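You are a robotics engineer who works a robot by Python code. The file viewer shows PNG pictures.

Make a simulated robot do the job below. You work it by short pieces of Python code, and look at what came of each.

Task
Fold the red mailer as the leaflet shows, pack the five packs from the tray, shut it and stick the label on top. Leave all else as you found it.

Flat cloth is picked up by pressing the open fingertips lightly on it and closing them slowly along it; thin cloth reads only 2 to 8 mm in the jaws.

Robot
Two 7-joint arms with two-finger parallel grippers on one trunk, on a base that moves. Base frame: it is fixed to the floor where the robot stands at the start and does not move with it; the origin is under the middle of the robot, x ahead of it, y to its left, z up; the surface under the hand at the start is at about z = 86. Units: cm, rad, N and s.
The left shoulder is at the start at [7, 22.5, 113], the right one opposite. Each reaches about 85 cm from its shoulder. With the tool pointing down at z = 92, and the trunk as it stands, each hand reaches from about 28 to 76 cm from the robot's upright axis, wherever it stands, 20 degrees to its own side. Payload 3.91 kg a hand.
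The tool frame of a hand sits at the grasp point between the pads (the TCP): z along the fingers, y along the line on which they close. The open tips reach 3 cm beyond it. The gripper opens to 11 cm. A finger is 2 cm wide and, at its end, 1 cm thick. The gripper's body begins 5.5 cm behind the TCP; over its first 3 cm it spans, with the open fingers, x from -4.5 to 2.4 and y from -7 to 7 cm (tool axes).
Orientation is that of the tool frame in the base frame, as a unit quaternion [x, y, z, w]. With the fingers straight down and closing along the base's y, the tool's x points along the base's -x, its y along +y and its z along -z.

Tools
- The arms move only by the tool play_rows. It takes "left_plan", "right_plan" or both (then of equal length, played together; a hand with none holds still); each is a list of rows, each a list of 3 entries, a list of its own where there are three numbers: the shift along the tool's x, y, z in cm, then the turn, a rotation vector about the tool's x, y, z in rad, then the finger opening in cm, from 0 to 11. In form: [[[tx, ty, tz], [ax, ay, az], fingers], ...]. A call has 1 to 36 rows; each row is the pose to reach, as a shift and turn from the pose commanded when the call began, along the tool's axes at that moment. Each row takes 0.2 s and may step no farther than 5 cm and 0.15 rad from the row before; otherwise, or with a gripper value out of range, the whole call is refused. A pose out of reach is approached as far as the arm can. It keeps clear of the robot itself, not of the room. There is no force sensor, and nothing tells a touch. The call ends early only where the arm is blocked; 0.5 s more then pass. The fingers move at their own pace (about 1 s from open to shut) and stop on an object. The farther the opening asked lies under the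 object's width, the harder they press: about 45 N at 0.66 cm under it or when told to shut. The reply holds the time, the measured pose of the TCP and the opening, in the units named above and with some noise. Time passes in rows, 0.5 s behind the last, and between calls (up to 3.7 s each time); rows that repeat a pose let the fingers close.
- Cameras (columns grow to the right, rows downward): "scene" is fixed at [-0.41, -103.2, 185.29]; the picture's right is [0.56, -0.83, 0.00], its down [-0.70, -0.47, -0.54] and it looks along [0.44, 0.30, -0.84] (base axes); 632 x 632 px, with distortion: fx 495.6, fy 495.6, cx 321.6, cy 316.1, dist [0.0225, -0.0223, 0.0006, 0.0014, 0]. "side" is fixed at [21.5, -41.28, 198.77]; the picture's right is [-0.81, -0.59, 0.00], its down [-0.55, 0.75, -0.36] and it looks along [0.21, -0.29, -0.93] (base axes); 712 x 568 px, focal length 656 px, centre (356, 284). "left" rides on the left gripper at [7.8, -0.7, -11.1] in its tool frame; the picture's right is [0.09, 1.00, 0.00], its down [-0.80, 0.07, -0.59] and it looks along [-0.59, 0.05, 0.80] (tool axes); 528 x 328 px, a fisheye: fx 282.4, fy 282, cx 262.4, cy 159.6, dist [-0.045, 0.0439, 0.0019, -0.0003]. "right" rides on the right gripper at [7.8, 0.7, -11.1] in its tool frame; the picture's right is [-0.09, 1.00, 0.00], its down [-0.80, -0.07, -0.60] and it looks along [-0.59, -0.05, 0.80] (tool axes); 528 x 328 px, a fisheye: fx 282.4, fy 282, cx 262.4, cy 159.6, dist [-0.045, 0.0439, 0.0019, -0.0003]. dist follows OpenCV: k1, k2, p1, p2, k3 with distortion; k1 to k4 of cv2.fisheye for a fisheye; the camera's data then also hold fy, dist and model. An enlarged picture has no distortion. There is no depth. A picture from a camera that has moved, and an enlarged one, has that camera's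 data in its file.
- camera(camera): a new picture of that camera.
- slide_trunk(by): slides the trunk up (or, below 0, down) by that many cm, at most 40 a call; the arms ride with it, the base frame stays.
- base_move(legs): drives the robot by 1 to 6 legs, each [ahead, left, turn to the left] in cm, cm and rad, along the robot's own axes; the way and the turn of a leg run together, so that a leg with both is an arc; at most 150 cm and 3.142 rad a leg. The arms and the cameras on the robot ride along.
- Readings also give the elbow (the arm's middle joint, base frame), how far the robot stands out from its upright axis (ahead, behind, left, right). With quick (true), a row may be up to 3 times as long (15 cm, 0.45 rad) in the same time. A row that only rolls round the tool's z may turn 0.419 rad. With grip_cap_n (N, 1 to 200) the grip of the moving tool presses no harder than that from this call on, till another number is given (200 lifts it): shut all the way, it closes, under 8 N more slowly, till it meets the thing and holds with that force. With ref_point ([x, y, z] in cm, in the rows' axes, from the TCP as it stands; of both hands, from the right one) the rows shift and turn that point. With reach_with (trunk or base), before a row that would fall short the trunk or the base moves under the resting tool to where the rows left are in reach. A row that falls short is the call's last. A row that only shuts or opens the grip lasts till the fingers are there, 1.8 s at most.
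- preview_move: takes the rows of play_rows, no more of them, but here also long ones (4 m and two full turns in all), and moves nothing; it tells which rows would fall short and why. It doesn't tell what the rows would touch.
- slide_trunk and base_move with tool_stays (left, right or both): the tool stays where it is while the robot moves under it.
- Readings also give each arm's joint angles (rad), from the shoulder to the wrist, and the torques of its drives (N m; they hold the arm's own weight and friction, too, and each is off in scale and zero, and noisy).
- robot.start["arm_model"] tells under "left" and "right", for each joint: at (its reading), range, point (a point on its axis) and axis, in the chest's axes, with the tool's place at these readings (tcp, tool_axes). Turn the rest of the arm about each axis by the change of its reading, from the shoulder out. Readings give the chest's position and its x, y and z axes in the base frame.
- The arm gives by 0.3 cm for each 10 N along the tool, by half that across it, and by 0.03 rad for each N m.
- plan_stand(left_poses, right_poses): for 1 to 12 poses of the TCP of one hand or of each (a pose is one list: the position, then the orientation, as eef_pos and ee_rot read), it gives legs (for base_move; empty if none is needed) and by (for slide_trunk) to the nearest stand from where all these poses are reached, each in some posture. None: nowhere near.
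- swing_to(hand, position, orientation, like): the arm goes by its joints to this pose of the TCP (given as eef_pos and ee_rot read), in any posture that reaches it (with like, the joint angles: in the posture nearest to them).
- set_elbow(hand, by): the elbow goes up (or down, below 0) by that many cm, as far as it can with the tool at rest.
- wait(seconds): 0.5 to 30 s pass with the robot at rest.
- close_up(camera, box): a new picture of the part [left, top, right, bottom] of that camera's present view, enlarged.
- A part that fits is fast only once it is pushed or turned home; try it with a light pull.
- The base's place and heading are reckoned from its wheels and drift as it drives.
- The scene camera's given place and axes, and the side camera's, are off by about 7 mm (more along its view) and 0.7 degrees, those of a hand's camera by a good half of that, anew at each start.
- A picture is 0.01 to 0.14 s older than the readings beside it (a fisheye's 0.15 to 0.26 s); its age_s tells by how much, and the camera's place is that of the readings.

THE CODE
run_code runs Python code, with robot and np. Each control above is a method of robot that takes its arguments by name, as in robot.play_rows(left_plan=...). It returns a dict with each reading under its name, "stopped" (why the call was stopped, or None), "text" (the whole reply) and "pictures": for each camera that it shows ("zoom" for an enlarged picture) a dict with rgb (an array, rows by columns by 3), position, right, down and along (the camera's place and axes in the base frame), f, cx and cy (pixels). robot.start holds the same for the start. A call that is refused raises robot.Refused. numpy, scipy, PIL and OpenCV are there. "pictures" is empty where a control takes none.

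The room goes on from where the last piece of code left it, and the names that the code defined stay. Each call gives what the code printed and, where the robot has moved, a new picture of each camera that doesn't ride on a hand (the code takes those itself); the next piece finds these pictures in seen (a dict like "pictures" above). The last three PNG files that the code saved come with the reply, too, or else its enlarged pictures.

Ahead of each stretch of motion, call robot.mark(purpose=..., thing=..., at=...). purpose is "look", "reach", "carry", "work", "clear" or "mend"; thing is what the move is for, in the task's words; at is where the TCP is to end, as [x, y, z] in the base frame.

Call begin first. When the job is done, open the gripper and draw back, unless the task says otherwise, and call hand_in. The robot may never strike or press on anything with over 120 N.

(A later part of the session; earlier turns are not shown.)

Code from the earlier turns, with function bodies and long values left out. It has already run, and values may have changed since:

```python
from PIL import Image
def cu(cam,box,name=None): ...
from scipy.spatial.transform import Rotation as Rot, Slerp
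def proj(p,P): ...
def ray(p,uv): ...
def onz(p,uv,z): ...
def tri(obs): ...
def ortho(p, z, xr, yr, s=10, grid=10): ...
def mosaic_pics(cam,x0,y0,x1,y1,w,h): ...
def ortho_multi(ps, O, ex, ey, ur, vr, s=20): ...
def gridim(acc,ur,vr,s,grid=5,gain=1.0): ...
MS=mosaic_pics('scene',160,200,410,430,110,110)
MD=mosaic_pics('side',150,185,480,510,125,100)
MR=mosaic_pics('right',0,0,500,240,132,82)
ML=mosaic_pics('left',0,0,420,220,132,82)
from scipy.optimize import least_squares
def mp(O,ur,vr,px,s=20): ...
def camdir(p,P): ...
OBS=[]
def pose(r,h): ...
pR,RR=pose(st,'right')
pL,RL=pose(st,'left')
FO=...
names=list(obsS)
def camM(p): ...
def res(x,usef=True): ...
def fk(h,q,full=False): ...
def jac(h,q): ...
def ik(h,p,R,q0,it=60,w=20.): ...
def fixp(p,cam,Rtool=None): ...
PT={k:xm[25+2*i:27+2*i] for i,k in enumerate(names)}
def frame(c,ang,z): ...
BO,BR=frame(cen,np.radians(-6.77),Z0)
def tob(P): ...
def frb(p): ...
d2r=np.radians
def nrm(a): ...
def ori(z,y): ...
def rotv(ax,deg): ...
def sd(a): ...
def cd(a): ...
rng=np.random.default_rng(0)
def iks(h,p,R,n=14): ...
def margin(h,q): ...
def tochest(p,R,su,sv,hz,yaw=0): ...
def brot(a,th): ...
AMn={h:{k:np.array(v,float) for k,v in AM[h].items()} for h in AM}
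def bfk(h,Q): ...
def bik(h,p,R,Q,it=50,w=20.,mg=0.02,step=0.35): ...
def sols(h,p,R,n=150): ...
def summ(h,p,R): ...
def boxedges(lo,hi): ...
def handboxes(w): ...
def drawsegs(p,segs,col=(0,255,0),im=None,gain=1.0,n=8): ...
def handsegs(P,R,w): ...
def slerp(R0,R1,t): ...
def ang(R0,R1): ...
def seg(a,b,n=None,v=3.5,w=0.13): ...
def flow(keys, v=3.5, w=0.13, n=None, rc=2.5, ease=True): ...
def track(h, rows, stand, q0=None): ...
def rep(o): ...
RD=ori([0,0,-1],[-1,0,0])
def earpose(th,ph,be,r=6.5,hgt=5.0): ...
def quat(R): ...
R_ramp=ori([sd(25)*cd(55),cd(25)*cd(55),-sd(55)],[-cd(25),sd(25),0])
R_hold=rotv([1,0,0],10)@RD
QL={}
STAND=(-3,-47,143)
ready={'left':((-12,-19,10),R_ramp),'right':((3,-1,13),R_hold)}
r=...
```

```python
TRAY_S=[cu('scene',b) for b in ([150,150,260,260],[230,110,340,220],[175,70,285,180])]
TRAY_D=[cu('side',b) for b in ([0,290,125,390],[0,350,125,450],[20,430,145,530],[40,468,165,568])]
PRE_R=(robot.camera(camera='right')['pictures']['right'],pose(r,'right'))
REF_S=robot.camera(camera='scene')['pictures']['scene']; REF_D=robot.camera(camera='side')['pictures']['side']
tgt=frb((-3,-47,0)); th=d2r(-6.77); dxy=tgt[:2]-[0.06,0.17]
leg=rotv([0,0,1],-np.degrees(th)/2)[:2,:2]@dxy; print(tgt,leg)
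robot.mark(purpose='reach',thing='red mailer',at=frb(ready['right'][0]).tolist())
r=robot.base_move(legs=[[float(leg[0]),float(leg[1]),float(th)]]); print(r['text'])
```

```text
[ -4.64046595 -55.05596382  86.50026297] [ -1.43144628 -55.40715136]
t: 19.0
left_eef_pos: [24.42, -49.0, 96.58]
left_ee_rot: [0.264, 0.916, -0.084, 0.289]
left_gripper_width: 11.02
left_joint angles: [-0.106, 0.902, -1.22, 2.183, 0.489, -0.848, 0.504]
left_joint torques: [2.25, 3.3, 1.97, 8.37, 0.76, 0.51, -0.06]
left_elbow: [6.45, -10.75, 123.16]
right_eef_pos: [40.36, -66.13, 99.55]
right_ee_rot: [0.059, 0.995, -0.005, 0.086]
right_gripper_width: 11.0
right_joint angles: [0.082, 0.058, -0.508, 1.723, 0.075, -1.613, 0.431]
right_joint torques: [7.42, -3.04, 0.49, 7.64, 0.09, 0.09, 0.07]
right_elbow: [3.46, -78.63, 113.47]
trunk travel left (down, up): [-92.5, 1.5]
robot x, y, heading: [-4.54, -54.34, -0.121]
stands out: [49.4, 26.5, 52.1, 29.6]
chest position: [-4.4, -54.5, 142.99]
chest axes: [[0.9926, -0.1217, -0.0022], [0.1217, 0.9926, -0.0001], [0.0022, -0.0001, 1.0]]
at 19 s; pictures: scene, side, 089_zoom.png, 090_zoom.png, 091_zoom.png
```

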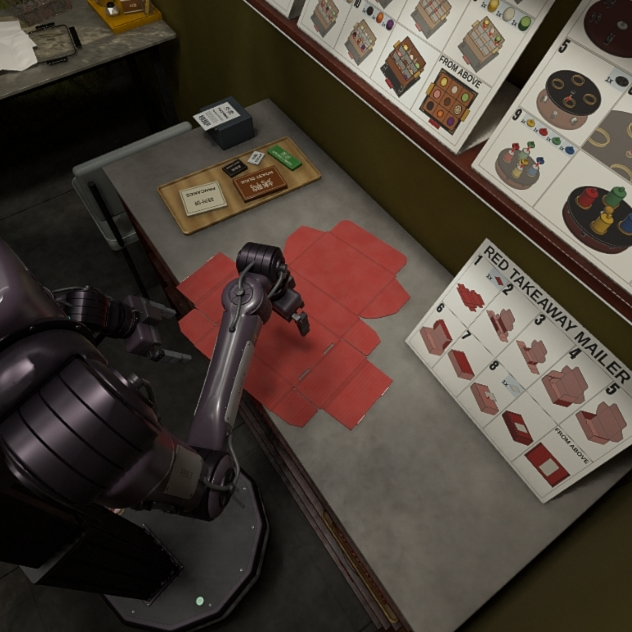

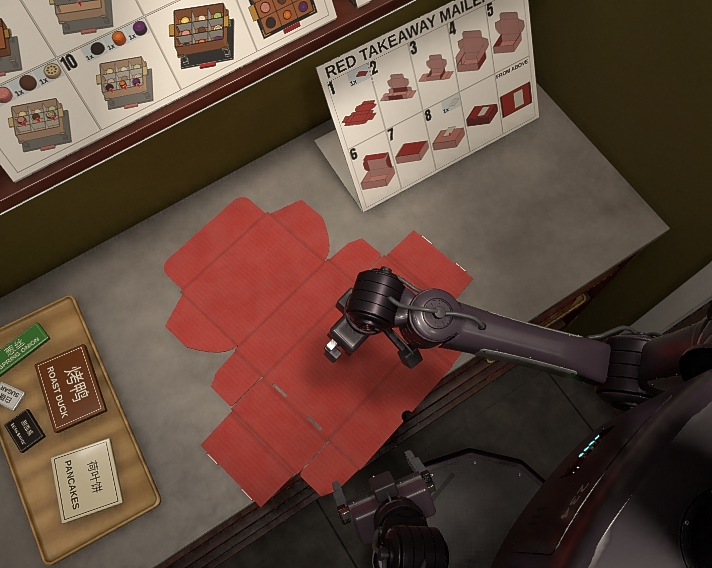

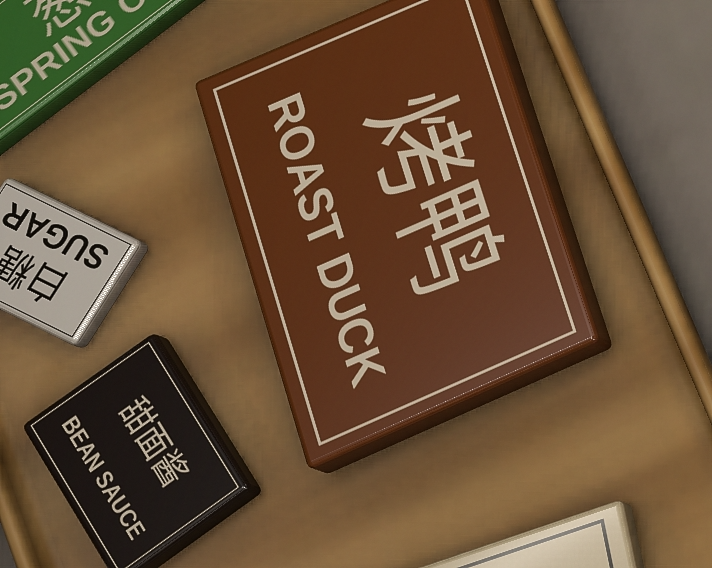

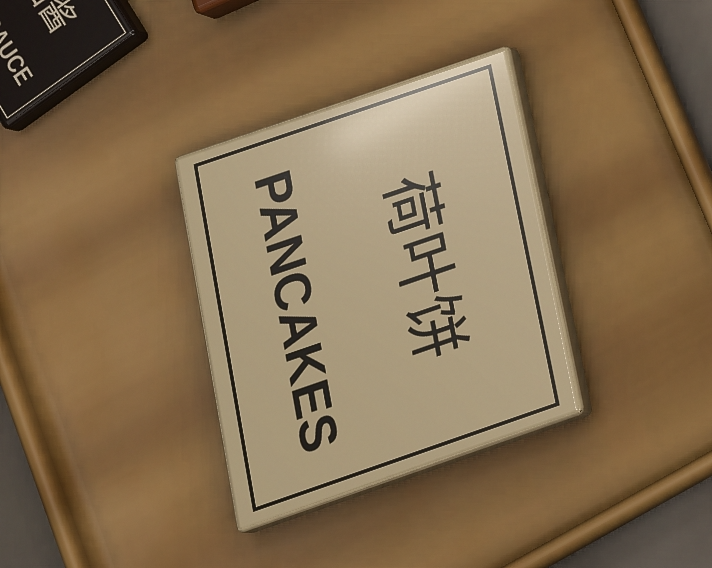

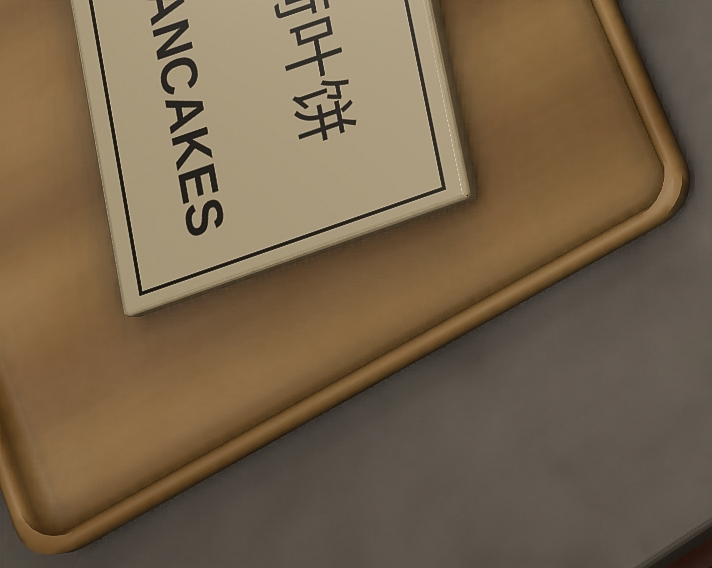

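```python
last=r
def hp(h): return robot.camera(camera=h)['pictures'][h]
pR1,RR1=pose(r,'right'); pL1,RL1=pose(r,'left')
MR1=mosaic_pics('right',0,0,500,240,132,82); ML1=mosaic_pics('left',0,0,500,240,132,82)
print(RR1.T@(MR1[0]['position']-pR1),RL1.T@(ML1[0]['position']-pL1),RR.T@(MR[0]['position']-pR),RL.T@(ML[0]['position']-pL))
ur=(-30,30); vr=(-18,32)
gridim(ortho_multi(MR1,BO,BR[:,0],BR[:,1],ur,vr,20),ur,vr,20,5,1.2).save('a.png')
gridim(ortho_multi(ML1,BO,BR[:,0],BR[:,1],ur,vr,20),ur,vr,20,5,1.2).save('b.png')
```

```text
[  7.78898905   0.65925138 -11.37490383] [  7.94099075  -0.62260174 -11.15001941] [  7.82152472   0.64840464 -11.38312007] [  7.66        -0.55775886 -11.12113776]
at 19 s; pictures: a.png, b.png
```

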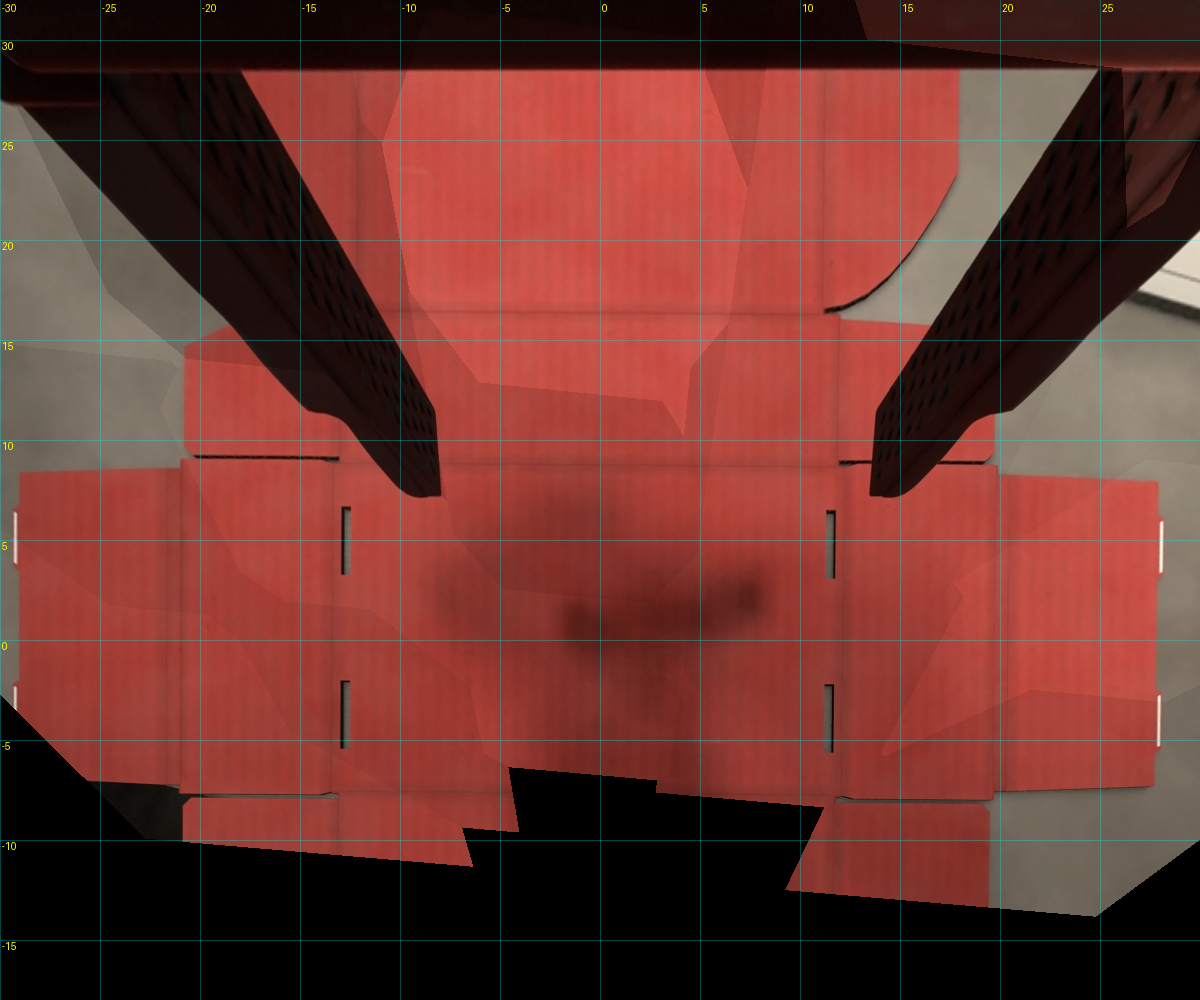

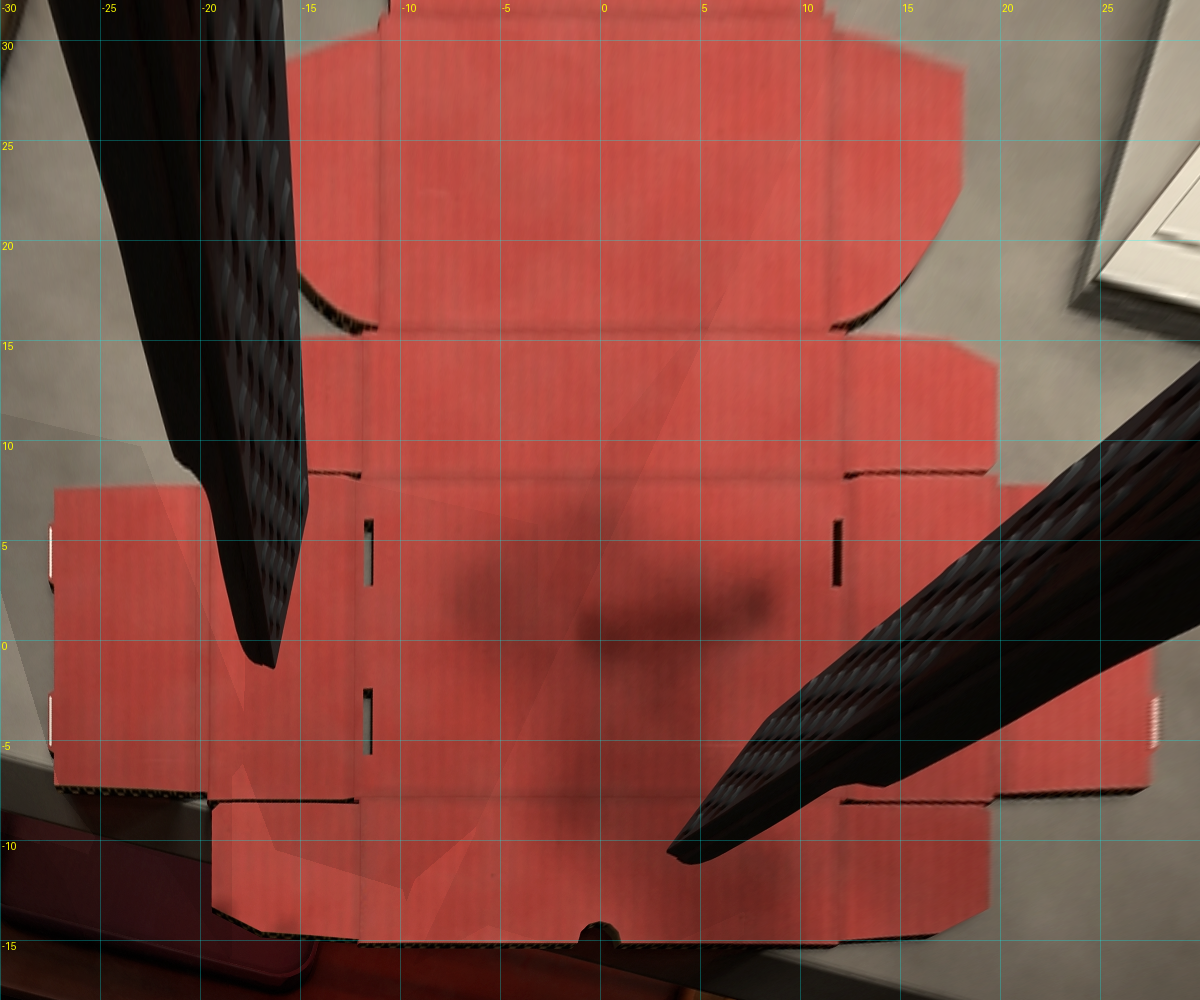

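```python
obsR1=dict(sLB=(346.5,540.5),sLF=(345.5,714.5),sRB=(830.5,544),sRF=(829,718),iLB=(20,473),iRB=(1158,482),iRF=(1153,786),wLB=(181,459),wRB=(997,465),wRF=(993,799),eBL1=(185,346),fR2=(958,174))
obsL1=dict(sLB=(368.5,552.5),sLF=(368,721.5),sRB=(837.5,552.5),iLB=(55,489),iLF=(54,786),notch=(600,921),eFL1=(212,907),eFL2=(261,931),eFR1=(989,907),eFR2=(939,934),fwL=(359,943),fwR=(838,943),eBR1=(998,364),eBR2=(949,340),fR1=(964,66),fR2=(962,186),wRB=(997,477))
def mpb(px,ur=(-30,30),vr=(-18,32),s=20): return frb((ur[0]+px[0]/s,vr[1]-px[1]/s,0))
VIEWS={'scene':(MS[0],None,None,0),'side':(MD[0],None,None,0),'right':(MR[0],'right',RR,0),'left':(ML[0],'left',RL,0),'right1':(MR1[0],'right',RR1,1),'left1':(ML1[0],'left',RL1,1)}
OBS2=OBS+[('right1',k,camdir(MR1[0],mpb(px))) for k,px in obsR1.items()]+[('left1',k,camdir(ML1[0],mpb(px))) for k,px in obsL1.items()]
FO2=[(c,np.array(t,float),v) for (c,P,v),t in zip(FO,[(1,-5.5,3),(-1,-5.5,3),(1,5.5,3),(-1,5.5,3),(1,-5.5,3),(-1,-5.5,3)])]
FO2+=[('right1',np.array(t,float),camdir(MR1[0],mpb(px))) for t,px in [((1,5.5,3),(441,496)),((-1,5.5,3),(435,411)),((1,-5.5,3),(870,495)),((-1,-5.5,3),(877,411))]]
FO2+=[('left1',np.array(t,float),camdir(ML1[0],mpb(px))) for t,px in [((1,5.5,3),(275,668)),((-1,5.5,3),(309,497)),((1,-5.5,3),(667,851)),((-1,-5.5,3),(766,719))]]
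TP={'right':(pR,RR),'left':(pL,RL),'right1':(pR1,RR1),'left1':(pL1,RL1)}
vn=list(VIEWS)
def unpack(x):
    C={}; od=x[24:27]; Ro=rotv([0,0,1],np.degrees(od[2])); c0=np.array([-4.5,-54.3,0])
    T=lambda P: c0+Ro@(P-c0)+[od[0],od[1],0]
    for j,c in enumerate(vn):
        p,h,Rt,k=VIEWS[c]
        if h is None: d=x[6*j:6*j+6]; pos=p['position']+d[:3]; M=Rot.from_rotvec(d[3:]).as_matrix()@camM(p)
        else:
            d=x[12:18] if h=='right' else x[18:24]; n=x[30+6*(j-2):36+6*(j-2)]
            pos=p['position']+Rt@d[:3]+n[:3]; M=Rot.from_rotvec(Rt@d[3:]+n[3:]).as_matrix()@camM(p)
            if k: pos=T(pos); M=Ro@M
        C[c]=(pos,M)
    return C,T,Ro
def res2(x):
    C,T,Ro=unpack(x); r=list(x[:12]/np.tile([.6,.6,.6,.009,.009,.009],2))+list(x[12:24]/np.tile([.3,.3,.45,.005,.005,.005],2))+list(x[24:27]/[1,1,.02])+[x[28]/0.15,x[29]/0.1]+list(x[30:54]/np.tile([.07,.07,.07,.002,.002,.002],4))
    z=x[27]; pts=x[54:].reshape(-1,2)
    for c,k,v in OBS2:
        P=np.r_[pts[names.index(k)],z]; d=P-C[c][0]; n=np.linalg.norm(d); r+=list((C[c][1].T@d/n-v)*n/0.05)
    for c,t,v in FO2:
        p,h,Rt,k=VIEWS[c]; dd=x[12:18] if h=='right' else x[18:24]; t=t+[np.sign(t[0])*x[29],0,x[28]]
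        P=TP[c][0]+Rt@t; d=P-(p['position']+Rt@dd[:3]); M=Rot.from_rotvec(Rt@dd[3:]).as_matrix()@camM(p); n=np.linalg.norm(d); r+=list((M.T@d/n-v)*n/0.12)
    return np.array(r)
x0=np.r_[np.zeros(27),86.5,np.zeros(26),np.array([PT[k] for k in names]).ravel()]
s=least_squares(res2,x0); x=s.x; cov=np.linalg.inv(s.jac.T@s.jac)
print(s.cost,np.round(x[:24].reshape(4,6),3),'odo',x[24:27],'z',x[27],np.sqrt(cov[27,27]),'tip',x[28:30]); print(np.round(x[30:54].reshape(4,6),3))
XB=x.copy(); PT={k:x[54+2*i:56+2*i] for i,k in enumerate(names)}
cen=(PT['sLB']+PT['sLF']+PT['sRB']+PT['sRF'])/4
u=PT['iRB']+PT['iRF']-PT['iLB']-PT['iLF']; u/=np.linalg.norm(u); v=np.array([-u[1],u[0]]); print(cen,np.degrees(np.arctan2(v[1],v[0])))
print({k:np.round([(PT[k]-cen)@u,(PT[k]-cen)@v],2).tolist() for k in names})
```

```text
27.85943355814559 [[ 0.034 -0.415 -0.097 -0.009  0.008 -0.002]
 [ 0.103 -0.075  0.347  0.002 -0.007 -0.003]
 [ 0.119 -0.274  0.978 -0.001  0.005 -0.002]
 [ 0.094  0.267 -0.086  0.004  0.005  0.003]] odo [-0.05653574 -0.58088437  0.00554731] z 86.27554508323881 0.13392638217216848 tip [-0.09947032 -0.05306151]
[[ 0.025  0.043  0.01   0.001 -0.    -0.   ]
 [-0.027 -0.033  0.049 -0.002 -0.    -0.001]
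 [-0.05  -0.037 -0.012 -0.     0.001  0.   ]
 [ 0.05   0.034 -0.051  0.001  0.001  0.001]]
[ 41.68170705 -63.7009386 ] -6.805011681386142
{'sLB': [-11.65, 4.18], 'sLF': [-11.65, -4.18], 'sRB': [11.65, 4.17], 'sRF': [11.65, -4.17], 'notch': [-0.02, -14.12], 'lidFL': [-11.24, 30.61], 'lidFR': [11.21, 30.62], 'fL1': [-17.57, 27.67], 'fL2': [-17.55, 21.9], 'fR1': [17.51, 27.72], 'fR2': [17.52, 21.9], 'eBL1': [-19.45, 13.37], 'eBL2': [-16.99, 14.59], 'eBR2': [16.97, 14.61], 'eBR1': [19.4, 13.35], 'iRB': [27.33, 7.29], 'iRF': [27.33, -7.31], 'iLB': [-27.35, 7.28], 'iLF': [-27.39, -7.3], 'wLB': [-19.66, 8.01], 'wRB': [19.61, 8.0], 'wRF': [19.64, -8.01], 'eFR1': [19.43, -13.37], 'eFR2': [16.96, -14.66], 'eFL1': [-19.46, -13.36], 'eFL2': [-16.98, -14.61], 'fwR': [12.03, -15.13], 'fwL': [-12.02, -15.16]}
at 19 s; pictures: none, as the robot has not moved
```

```python
from matplotlib.path import Path as MPath
```

```text
Traceback (most recent call last):
  File "code21", line 2, in <module>
    from matplotlib.path import Path as MPath
ModuleNotFoundError: No module named 'matplotlib'
at 19 s; pictures: none, as the robot has not moved
```

```python
x=XB; C,T,Ro=unpack(x)
WO,WR=frame(cen,d2r(-6.805),x[27])          # work frame in the fixed cameras' frame
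CAL={'scene':x[:6].copy(),'side':x[6:12].copy()}; HC={'right':x[12:18].copy(),'left':x[18:24].copy()}
c0=np.array([-4.5,-54.3,0]); BO=c0+Ro.T@(WO-c0-[x[24],x[25],0]); BR=Ro.T@WR   # work frame in the robot's reckoned frame
print(BO)
def camtool(h):
    p,Rt={'right':(MR1[0],RR1),'left':(ML1[0],RL1)}[h]; p2,Rt2={'right':(MR[0],RR),'left':(ML[0],RL)}[h]
    return slerp(Rt.T@camM(p),Rt2.T@camM(p2),0.5)
CT={h:camtool(h) for h in ('left','right')}
def toF(p,cam):
    q=dict(p); M=camM(p)
    if cam in CAL: pos=p['position']+CAL[cam][:3]; M=Rot.from_rotvec(CAL[cam][3:]).as_matrix()@M; O,R_=WO,WR
    else: Rt=M@CT[cam].T; pos=p['position']+Rt@HC[cam][:3]; M=Rot.from_rotvec(Rt@HC[cam][3:]).as_matrix()@M; O,R_=BO,BR
    q['position']=(pos-O)@R_; M=R_.T@M; q['right'],q['down'],q['along']=M.T; q['cam']=cam; q['raw']=p; return q
def see(cam,box=None): return toF(robot.camera(camera=cam)['pictures'][cam] if box is None else cu(cam,[int(b) for b in box]),cam)
def zoomat(cam,P,half):
    p=see(cam); c=proj(p,np.array(P,float)); H,W=p['rgb'].shape[:2]; hx=half*(W/H if cam=='side' else 1)
    x0_=np.clip(c[0]-hx,0,W-2*hx); y0_=np.clip(c[1]-half,0,H-2*half); return see(cam,[x0_,y0_,x0_+2*hx,y0_+2*half])
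def mir(P): return [(-a,b) for a,b in P]
ear=[(12.04,8.22),(19.1,8.22),(19.44,8.6),(19.44,13.37),(16.98,14.63),(12.04,15.0)]
flap=[(11.23,15.3),(12.3,15.5),(13.4,16.1),(14.4,17.0),(15.4,18.3),(16.5,20),(17.54,21.9),(17.54,27.7),(11.23,29.9)]
def fl(P): return [(a,-b) for a,b in P]
PAN={'base':(None,None,None,[(-12.3,-7.95),(12.3,-7.95),(12.3,7.95),(-12.3,7.95)]),
'front':('base',(0,-7.95),(-1,0),[(-12.03,-7.95),(12.03,-7.95),(12.03,-15.15),(-12.03,-15.15)]),
'back':('base',(0,7.95),(1,0),[(-12.03,7.95),(12.03,7.95),(12.03,15.2),(-12.03,15.2)]),
'eFR':('front',(12.04,0),(0,-1),fl(ear)),'eFL':('front',(-12.04,0),(0,1),mir(fl(ear))),
'eBR':('back',(12.04,0),(0,-1),ear),'eBL':('back',(-12.04,0),(0,1),mir(ear)),
'lid':('back',(0,15.2),(1,0),[(-11.23,15.2),(11.23,15.2),(11.23,30.62),(-11.23,30.62)]),
'fR':('lid',(11.23,0),(0,-1),flap),'fL':('lid',(-11.23,0),(0,1),mir(flap)),
'tuck':('lid',(0,30.62),(1,0),[(-10.7,30.62),(10.7,30.62),(10.7,35.3),(10.1,36.6),(8.7,37.2),(-8.7,37.2),(-10.1,36.6),(-10.7,35.3)])}
for s_,n in ((1,'R'),(-1,'L')):
    f=(lambda P:P) if s_>0 else mir
    PAN['w'+n]=('base',(12.3*s_,0),(0,-s_),f([(12.3,-8),(19.64,-8),(19.64,8),(12.3,8)]))
    PAN['s'+n]=('w'+n,(19.64*s_,0),(0,-s_),f([(19.64,-7.6),(20.25,-7.6),(20.25,7.6),(19.64,7.6)]))
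    PAN['i'+n]=('s'+n,(20.25*s_,0),(0,-s_),f([(20.25,-7.6),(27.35,-7.3),(27.35,-5.6),(27.6,-5.4),(27.6,-2.9),(27.35,-2.7),(27.35,2.7),(27.6,2.9),(27.6,5.4),(27.35,5.6),(27.35,7.3),(20.25,7.6)]))
HW=-0.1; TH=0.23
def panT(S,n):
    par,hp_,ax,_=PAN[n]
    if par is None: return rotv([0,0,1],S.get('yaw',0)),np.array([S.get('u',0),S.get('v',0),S.get('w',0)],float)
    R,t=panT(S,par); M=rotv([ax[0],ax[1],0],S.get(n,0)); c=np.array([hp_[0],hp_[1],HW]); return R@M,t+R@(c-M@c)
def pt(S,n,a,b,w=0.): R,t=panT(S,n); return t+R@np.array([a,b,w],float)
def boxsegs(S,which=None,w=0.):
    out=[]
    for n in (which or PAN):
        P=[pt(S,n,a,b,w) for a,b in PAN[n][3]]; out+=list(zip(P,P[1:]+P[:1]))
    return out
def surf(lo,hi,d=0.5):
    g=[np.linspace(a,b,int(np.ceil((b-a)/d))+1) for a,b in zip(lo,hi)]; G=np.stack(np.meshgrid(*g,indexing='ij'),-1).reshape(-1,3)
    return G[(np.isclose(G,lo)|np.isclose(G,hi)).any(1)]
_hc={}
def handpts(w,part='all'):
    key=(round(w,2),part)
    if key not in _hc:
        B=handboxes(w); F=[surf(lo,hi,0.25) for lo,hi in B[:4]]
        O=[surf(lo,hi,0.7) for lo,hi in B[4:]]; sp=rng.normal(size=(300,3)); sp/=np.linalg.norm(sp,axis=1)[:,None]; O.append(sp*5.8+[0,0,-19])
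        _hc[key]=np.vstack({'all':F+O,'fing':F,'body':O,'f+':[F[0],F[2]],'f-':[F[1],F[3]]}[part])
    return _hc[key]
def hpw(row,part='all'): return np.asarray(row[0],float)+handpts(row[2],part)@row[1].T
def polyd(poly,Q):
    poly=np.array(poly,float); a=poly; b=np.roll(poly,-1,0); ab=b-a
    t=np.clip(((Q[:,None]-a)*ab).sum(2)/(ab*ab).sum(1),0,1); d=np.linalg.norm(Q[:,None]-a-t[...,None]*ab,axis=2).min(1)
    c=((a[:,1]>Q[:,None,1])!=(b[:,1]>Q[:,None,1]))&(Q[:,None,0]<ab[:,0]*(Q[:,None,1]-a[:,1])/np.where(ab[:,1]==0,1e-9,ab[:,1])+a[:,0])
    return np.where(c.sum(1)%2==1,0,d)
def pand(S,n,P):
    R,t=panT(S,n); L=(P-t)@R; dz=np.maximum(np.abs(L[:,2]+TH/2)-TH/2,0); k=dz<np.maximum(dz.min()+6,6); return np.hypot(polyd(PAN[n][3],L[k,:2]),dz[k]).min()
def tabled(P):
    e=-(P[:,1]+12.6+0.256*P[:,0])/1.032; h=P[:,2]+TH; return np.where((e<0)&(h<0),np.maximum(e,h),np.hypot(np.maximum(e,0),np.maximum(h,0))).min()
def clear(S,row,part='all',top=3,skip=()):
    P=hpw(row,part); d={n:pand(S,n,P) for n in PAN if n not in skip}; d['table']=tabled(P)
    return [(k,round(float(v),2)) for k,v in sorted(d.items(),key=lambda kv:kv[1])[:top]]
def pushang(S,n,row,a0,a1=170,part='all'):
    P=hpw(row,part); S=dict(S); best=None
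    for a in np.arange(a1,a0-1,-1.):
        S[n]=a
        if pand(S,n,P)<0.06: return a
    return None
def meas(r,h): p,R=pose(r,h); return (p-BO)@BR,BR.T@R,r[h+'_gripper_width']
cmd={}
for h in ('left','right'):
    pc,Rc=tochest(*ready[h],*STAND); bx,by,bt=last['robot x, y, heading']; M=rotv([0,0,1],np.degrees(bt))
    P=np.array([bx,by,0])+M@(pc+[-0.06,-0.17,143]); m=meas(last,h)
    cmd[h]=(0.6*((P-BO)@BR)+0.4*m[0],BR.T@M@Rc,11.); print(h,np.round(cmd[h][0],2),np.round(m[0],2),ang(cmd[h][1],m[1]))
def torows(h,rows):
    p0,R0,_=cmd[h]; return [[(R0.T@(np.asarray(p,float)-p0)).tolist(),Rot.from_matrix(R0.T@R).as_rotvec().tolist(),float(np.clip(g,0,11))] for p,R,g in rows]
def pad(left,right):
    if left and right:
        n=max(len(left),len(right)); left=list(left)+[left[-1]]*(n-len(left)); right=list(right)+[right[-1]]*(n-len(right))
    return left,right
def prev(left=None,right=None):
    left,right=pad(left,right); kw={h+'_plan':torows(h,p) for h,p in (('left',left),('right',right)) if p}
    try: print(robot.preview_move(**kw)['text'])
    except robot.Refused as e_: print('refused',e_)
LOG=[]
def status(r):
    for h in ('left','right'):
        m=meas(r,h); print(' ',h,'at',np.round(m[0],2),'err',np.round(m[0]-cmd[h][0],2),'rot',np.round(np.degrees(Rot.from_matrix(m[1]@cmd[h][1].T).as_rotvec()),1),'g',m[2],'q',np.round(r[h+'_joint angles'],2).tolist(),'tq',np.round(r[h+'_joint torques'],1).tolist())
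def go(left=None,right=None,**kw):
    global last
    left,right=pad(left,right); P={h:p for h,p in (('left',left),('right',right)) if p}
    r=robot.play_rows(**{h+'_plan':torows(h,p) for h,p in P.items()},**kw); last=r
    for h,p in P.items(): cmd[h]=(np.array(p[-1][0],float),p[-1][1],p[-1][2])
    print('t',r['t'],'stopped',r['stopped']); status(r); LOG.append((r['t'],dict(cmd),{h:meas(r,h) for h in cmd}))
    if r['stopped'] or 'short' in r['text']: print(r['text']); raise RuntimeError('stopped')
    return r
def mark(purpose,thing,p): robot.mark(purpose=purpose,thing=thing,at=[round(float(a),1) for a in BO+BR@np.asarray(p,float)])
def tip(P,R,g,off=(0,0,3)): return (np.asarray(P,float)-R@np.array(off,float),R,g)
S={}
bx,by,bt=last['robot x, y, heading']; sp=(np.array([bx,by,0])-BO)@BR; print('stand',sp)
for P in [(-10,-17.5,-3.5),(-9,-15,-3.5),(-9,-13.5,-2),(-9,-13,0),(-9,-12.6,2),(-9,-11.5,3.8),(-9,-9.5,4.8),(-9,-8,5),(-9,-7,4.8),(-9,-6,4.5)]:
    row=tip(P,R_ramp,0); a=pushang(S,'front',row,-5); print(P,a,clear({'front':a or 0},row),clear({'front':a or 0},row,'body',2))
```

```text
[ 41.68860402 -63.37641512  86.27554508]
left [-12.14 -19.02  10.26] [-12.12 -18.92  10.3 ] 0.004540149740820764
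right [ 2.83 -1.01 13.24] [ 2.9  -0.98 13.27] 0.0033250057429112705
stand [ -3.2344692  -46.99232742 -86.27554508]
(-10, -17.5, -3.5) None [('front', 2.19), ('eFL', 2.39), ('table', 6.24)] [('eFL', 5.46), ('front', 6.37)]
(-9, -15, -3.5) 1.0 [('front', 0.05), ('eFL', 1.26), ('table', 3.57)] [('eFL', 3.82), ('front', 4.72)]
(-9, -13.5, -2) 24.0 [('front', 0.02), ('eFL', 0.86), ('table', 2.11)] [('eFL', 2.44), ('front', 3.23)]
(-9, -13, 0) 38.0 [('front', 0.04), ('eFL', 1.01), ('table', 1.82)] [('eFL', 3.14), ('front', 3.87)]
(-9, -12.6, 2) 49.0 [('front', 0.0), ('eFL', 1.23), ('table', 3.01)] [('eFL', 4.3), ('front', 4.98)]
(-9, -11.5, 3.8) 64.0 [('front', 0.05), ('eFL', 1.4), ('table', 3.89)] [('eFL', 5.17), ('front', 5.86)]
(-9, -9.5, 4.8) 87.0 [('front', 0.0), ('eFL', 1.79), ('table', 4.46)] [('eFL', 5.72), ('front', 6.45)]
(-9, -8, 5) 103.0 [('front', 0.06), ('eFL', 2.17), ('base', 4.44)] [('eFL', 6.19), ('front', 6.98)]
(-9, -7, 4.8) 112.0 [('front', 0.0), ('eFL', 2.0), ('base', 4.23)] [('eFL', 6.27), ('front', 7.12)]
(-9, -6, 4.5) 122.0 [('front', 0.0), ('eFL', 1.89), ('base', 3.93)] [('eFL', 6.46), ('front', 7.39)]
at 19 s; pictures: none, as the robot has not moved
```

```python
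Rr=flow([cmd['right'],((3,1,5.5),R_hold,8),((3,1,3.6),R_hold,8)],v=2.5)
Rr+=seg(Rr[-1],((3,1,2.7),R_hold,8),2)
Lr=flow([cmd['left'],tip((-11,-19,0),R_ramp,0),tip((-9.6,-16.4,-3.5),R_ramp,0)],n=len(Rr))
print(len(Rr),[clear({},r_,top=1) for r_ in Lr])
prev(Lr,Rr)
```

```text
7 [[('eFL', 5.96)], [('eFL', 4.62)], [('eFL', 3.54)], [('front', 2.48)], [('front', 1.84)], [('front', 1.62)], [('front', 1.16)]]
every row is in reach
at 19 s; pictures: scene, side
```

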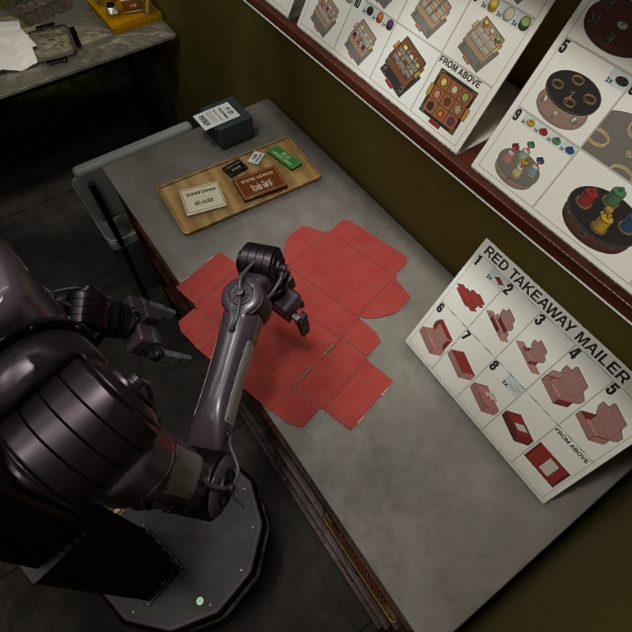

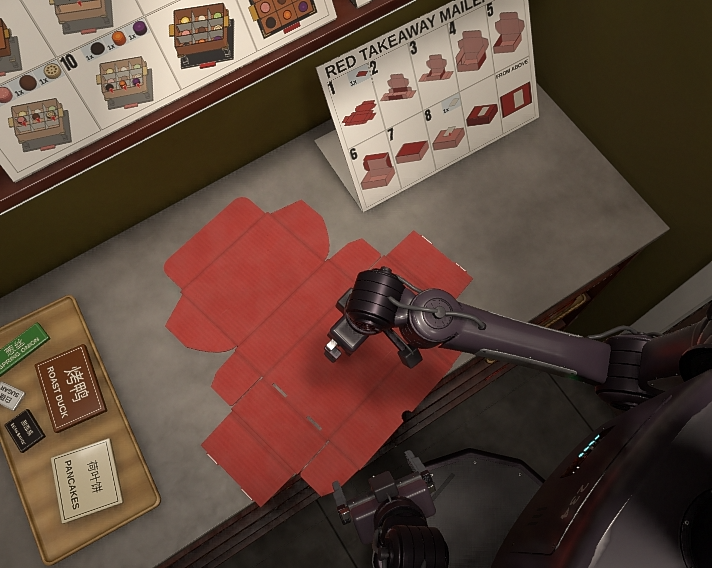

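```python
Rr=flow([cmd['right'],((3,1,5.5),R_hold,8),((3,1,3.6),R_hold,8)],n=8)
Rr+=seg(Rr[-1],((3,1,2.7),R_hold,8),2)
Rr=[(p,R,8) for p,R,g in Rr]
Lr=[(p,R,0) for p,R,g in flow([cmd['left'],tip((-11,-19.5,0),R_ramp,0),tip((-9.6,-16.4,-3.5),R_ramp,0)],n=len(Rr))]
mark('reach','red mailer, front wall',Lr[-1][0])
r=go(Lr,Rr)
p=see('right'); im=drawsegs(p,boxsegs(S)); p2=see('left'); im2=drawsegs(p2,boxsegs(S))
Image.fromarray(np.vstack([np.array(im),np.array(im2)])).resize((1056,1312),Image.LANCZOS).save('a.png')
```

```text
t 21.3 stopped None
  left at [-10.37 -17.97  -1.06] err [-0.04 -0.01 -0.01] rot [-0.3 -0.3 -0. ] g 0.02 q [-0.08, 0.67, -1.22, 1.75, 0.4, -0.64, 0.57] tq [3.0, 1.9, 2.1, 7.7, 0.6, 0.4, 0.0]
  right at [2.85 1.07 3.12] err [-0.15  0.07  0.42] rot [-0.1  0.   0.5] g 8.02 q [0.13, 0.01, -0.48, 1.37, 0.06, -1.32, 0.41] tq [7.4, -3.2, 0.9, 4.9, -0.1, 0.4, 0.0]
at 21 s; pictures: scene, side, a.png
```

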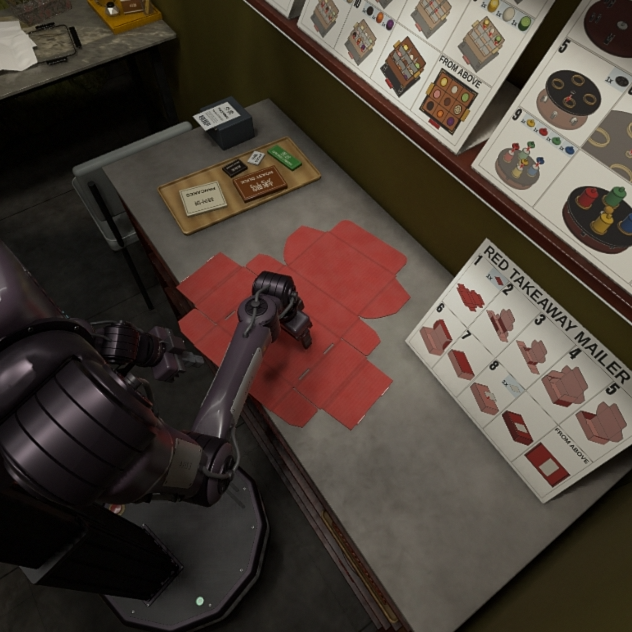

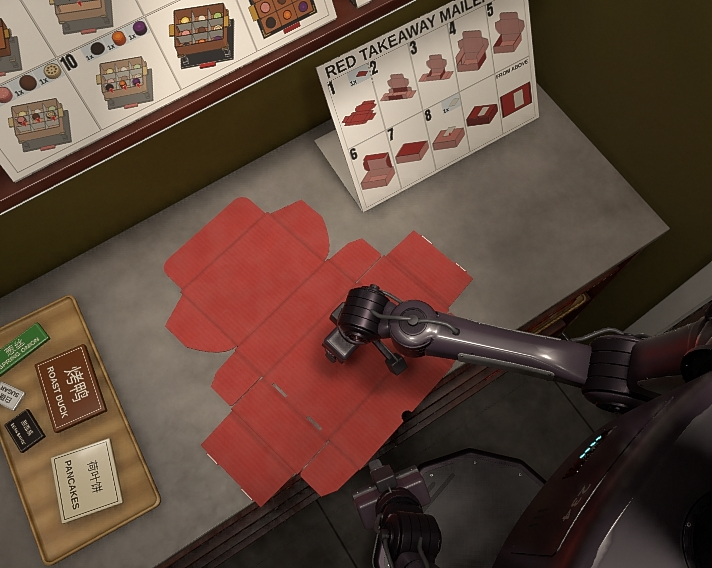

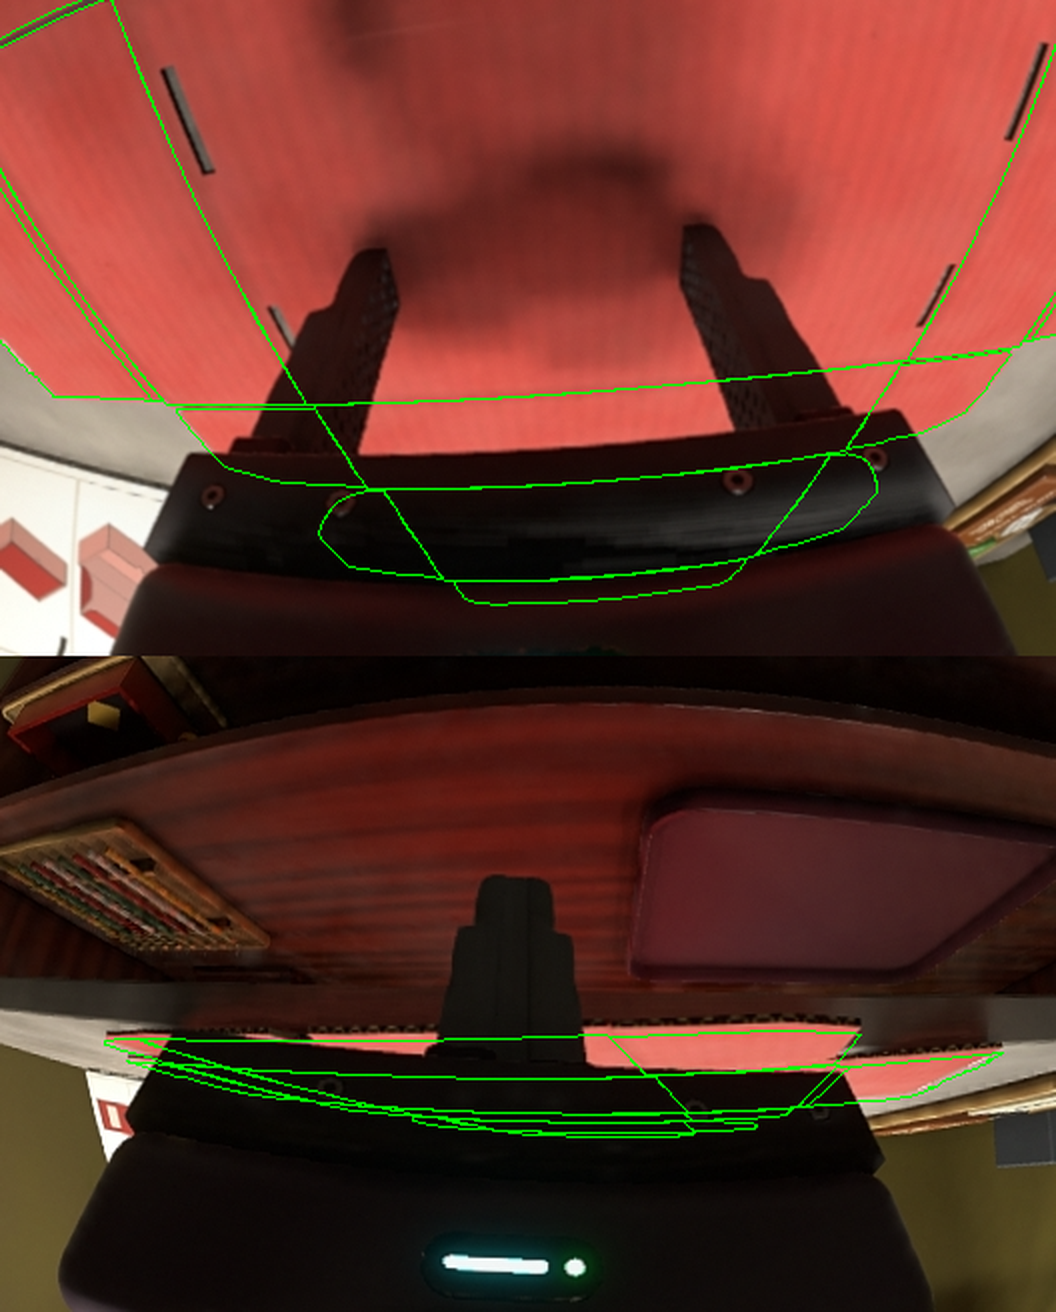

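```python
keys=[cmd['left']]+[tip(P,R_ramp,0) for P in [(-9,-14.0,-2.8),(-9,-13.1,-0.8),(-9,-12.6,2),(-9,-11.5,3.8),(-9,-9.5,4.8),(-9,-7,4.8)]]
Lr=flow(keys,n=12,rc=0.8)
mark('work','red mailer, front wall',Lr[-1][0])
r=go(Lr)
S={'front':112}
a=zoomat('scene',(8,-8,3),60); b=zoomat('side',(-8,-6,3),60)
drawsegs(a,boxsegs(S),gain=1.5).save('a.png'); drawsegs(b,boxsegs(S),gain=1.5).save('b.png')
```

```text
t 24.2 stopped None
  left at [-10.05  -8.57   7.08] err [-0.32 -0.01 -0.17] rot [-0.7  0.1  0.1] g 0.02 q [0.04, 0.68, -0.98, 1.91, 0.0, -0.87, 0.74] tq [10.5, -1.0, 5.4, 10.5, 1.8, 1.8, -0.1]
  right at [2.97 1.34 3.16] err [-0.03  0.34  0.46] rot [0.6 0.1 0.2] g 8.02 q [0.13, 0.01, -0.48, 1.37, 0.07, -1.31, 0.42] tq [3.8, -3.4, -0.8, 3.5, -0.5, -1.0, 0.0]
at 24 s; pictures: scene, side, a.png, b.png
```

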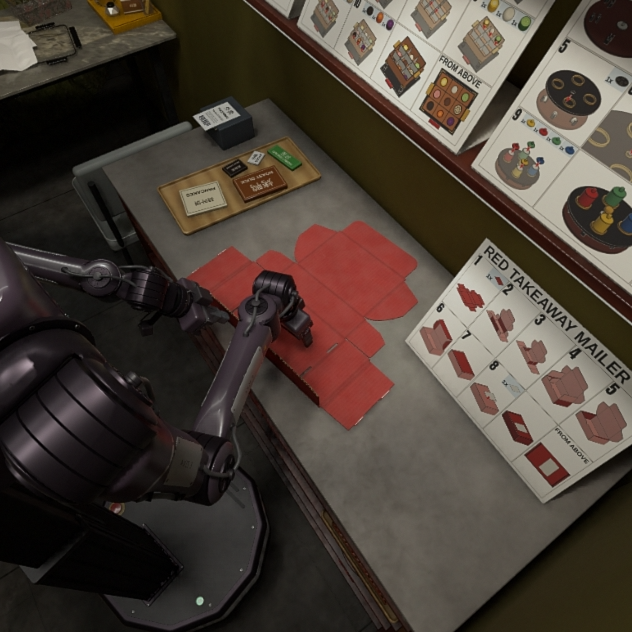

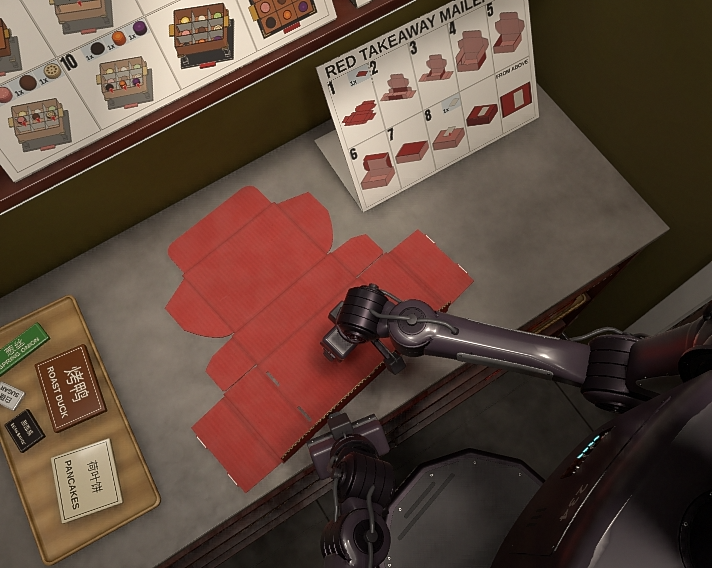

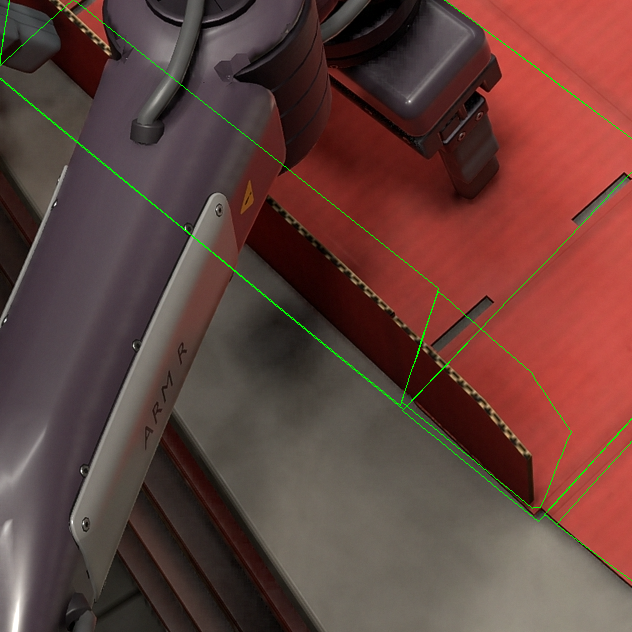

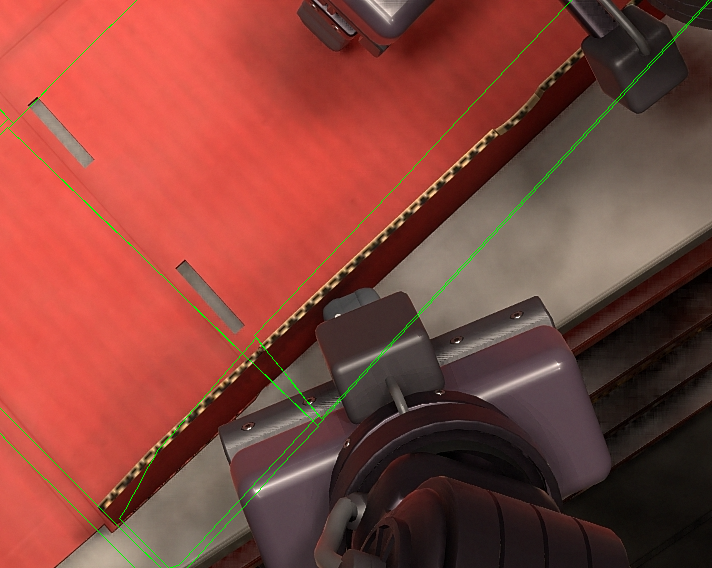

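```python
A1=see('scene',[250,310,410,440]); B1=see('side',[180,340,350,500]); 
Image.fromarray(np.clip(A1['rgb']*1.6,0,255).astype(np.uint8)).save('a.png'); Image.fromarray(np.clip(B1['rgb']*1.4,0,255).astype(np.uint8)).save('b.png')
p=see('right'); p2=see('left')
Image.fromarray(np.vstack([p['rgb'],p2['rgb']])).resize((1056,1312),Image.LANCZOS).save('c.png')
print(last['text'])
```

```text
t: 24.2
left_eef_pos: [34.43, -52.34, 93.36]
left_ee_rot: [0.263, 0.919, -0.083, 0.283]
left_gripper_width: 0.02
left_joint angles: [0.037, 0.679, -0.984, 1.909, 0.005, -0.867, 0.74]
left_joint torques: [10.46, -0.97, 5.42, 10.53, 1.77, 1.75, -0.08]
left_elbow: [9.37, -15.8, 118.75]
right_eef_pos: [42.65, -66.49, 89.44]
right_ee_rot: [0.06, 0.994, -0.005, 0.092]
right_gripper_width: 8.02
right_joint angles: [0.127, 0.009, -0.48, 1.372, 0.066, -1.312, 0.415]
right_joint torques: [3.76, -3.4, -0.77, 3.52, -0.52, -0.97, 0.03]
right_elbow: [4.9, -77.6, 113.55]
left joints allow a turn about the tool's z of: [5.061, -2.618]
trunk travel left (down, up): [-92.5, 1.5]
robot x, y, heading: [-4.54, -54.33, -0.121]
stands out: [51.8, 26.5, 47.9, 28.7]
chest position: [-4.17, -54.32, 143.03]
chest axes: [[0.9926, -0.1215, -0.0023], [0.1215, 0.9926, -0.0011], [0.0024, 0.0008, 1.0]]
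at 24 s; pictures: a.png, b.png, c.png
```

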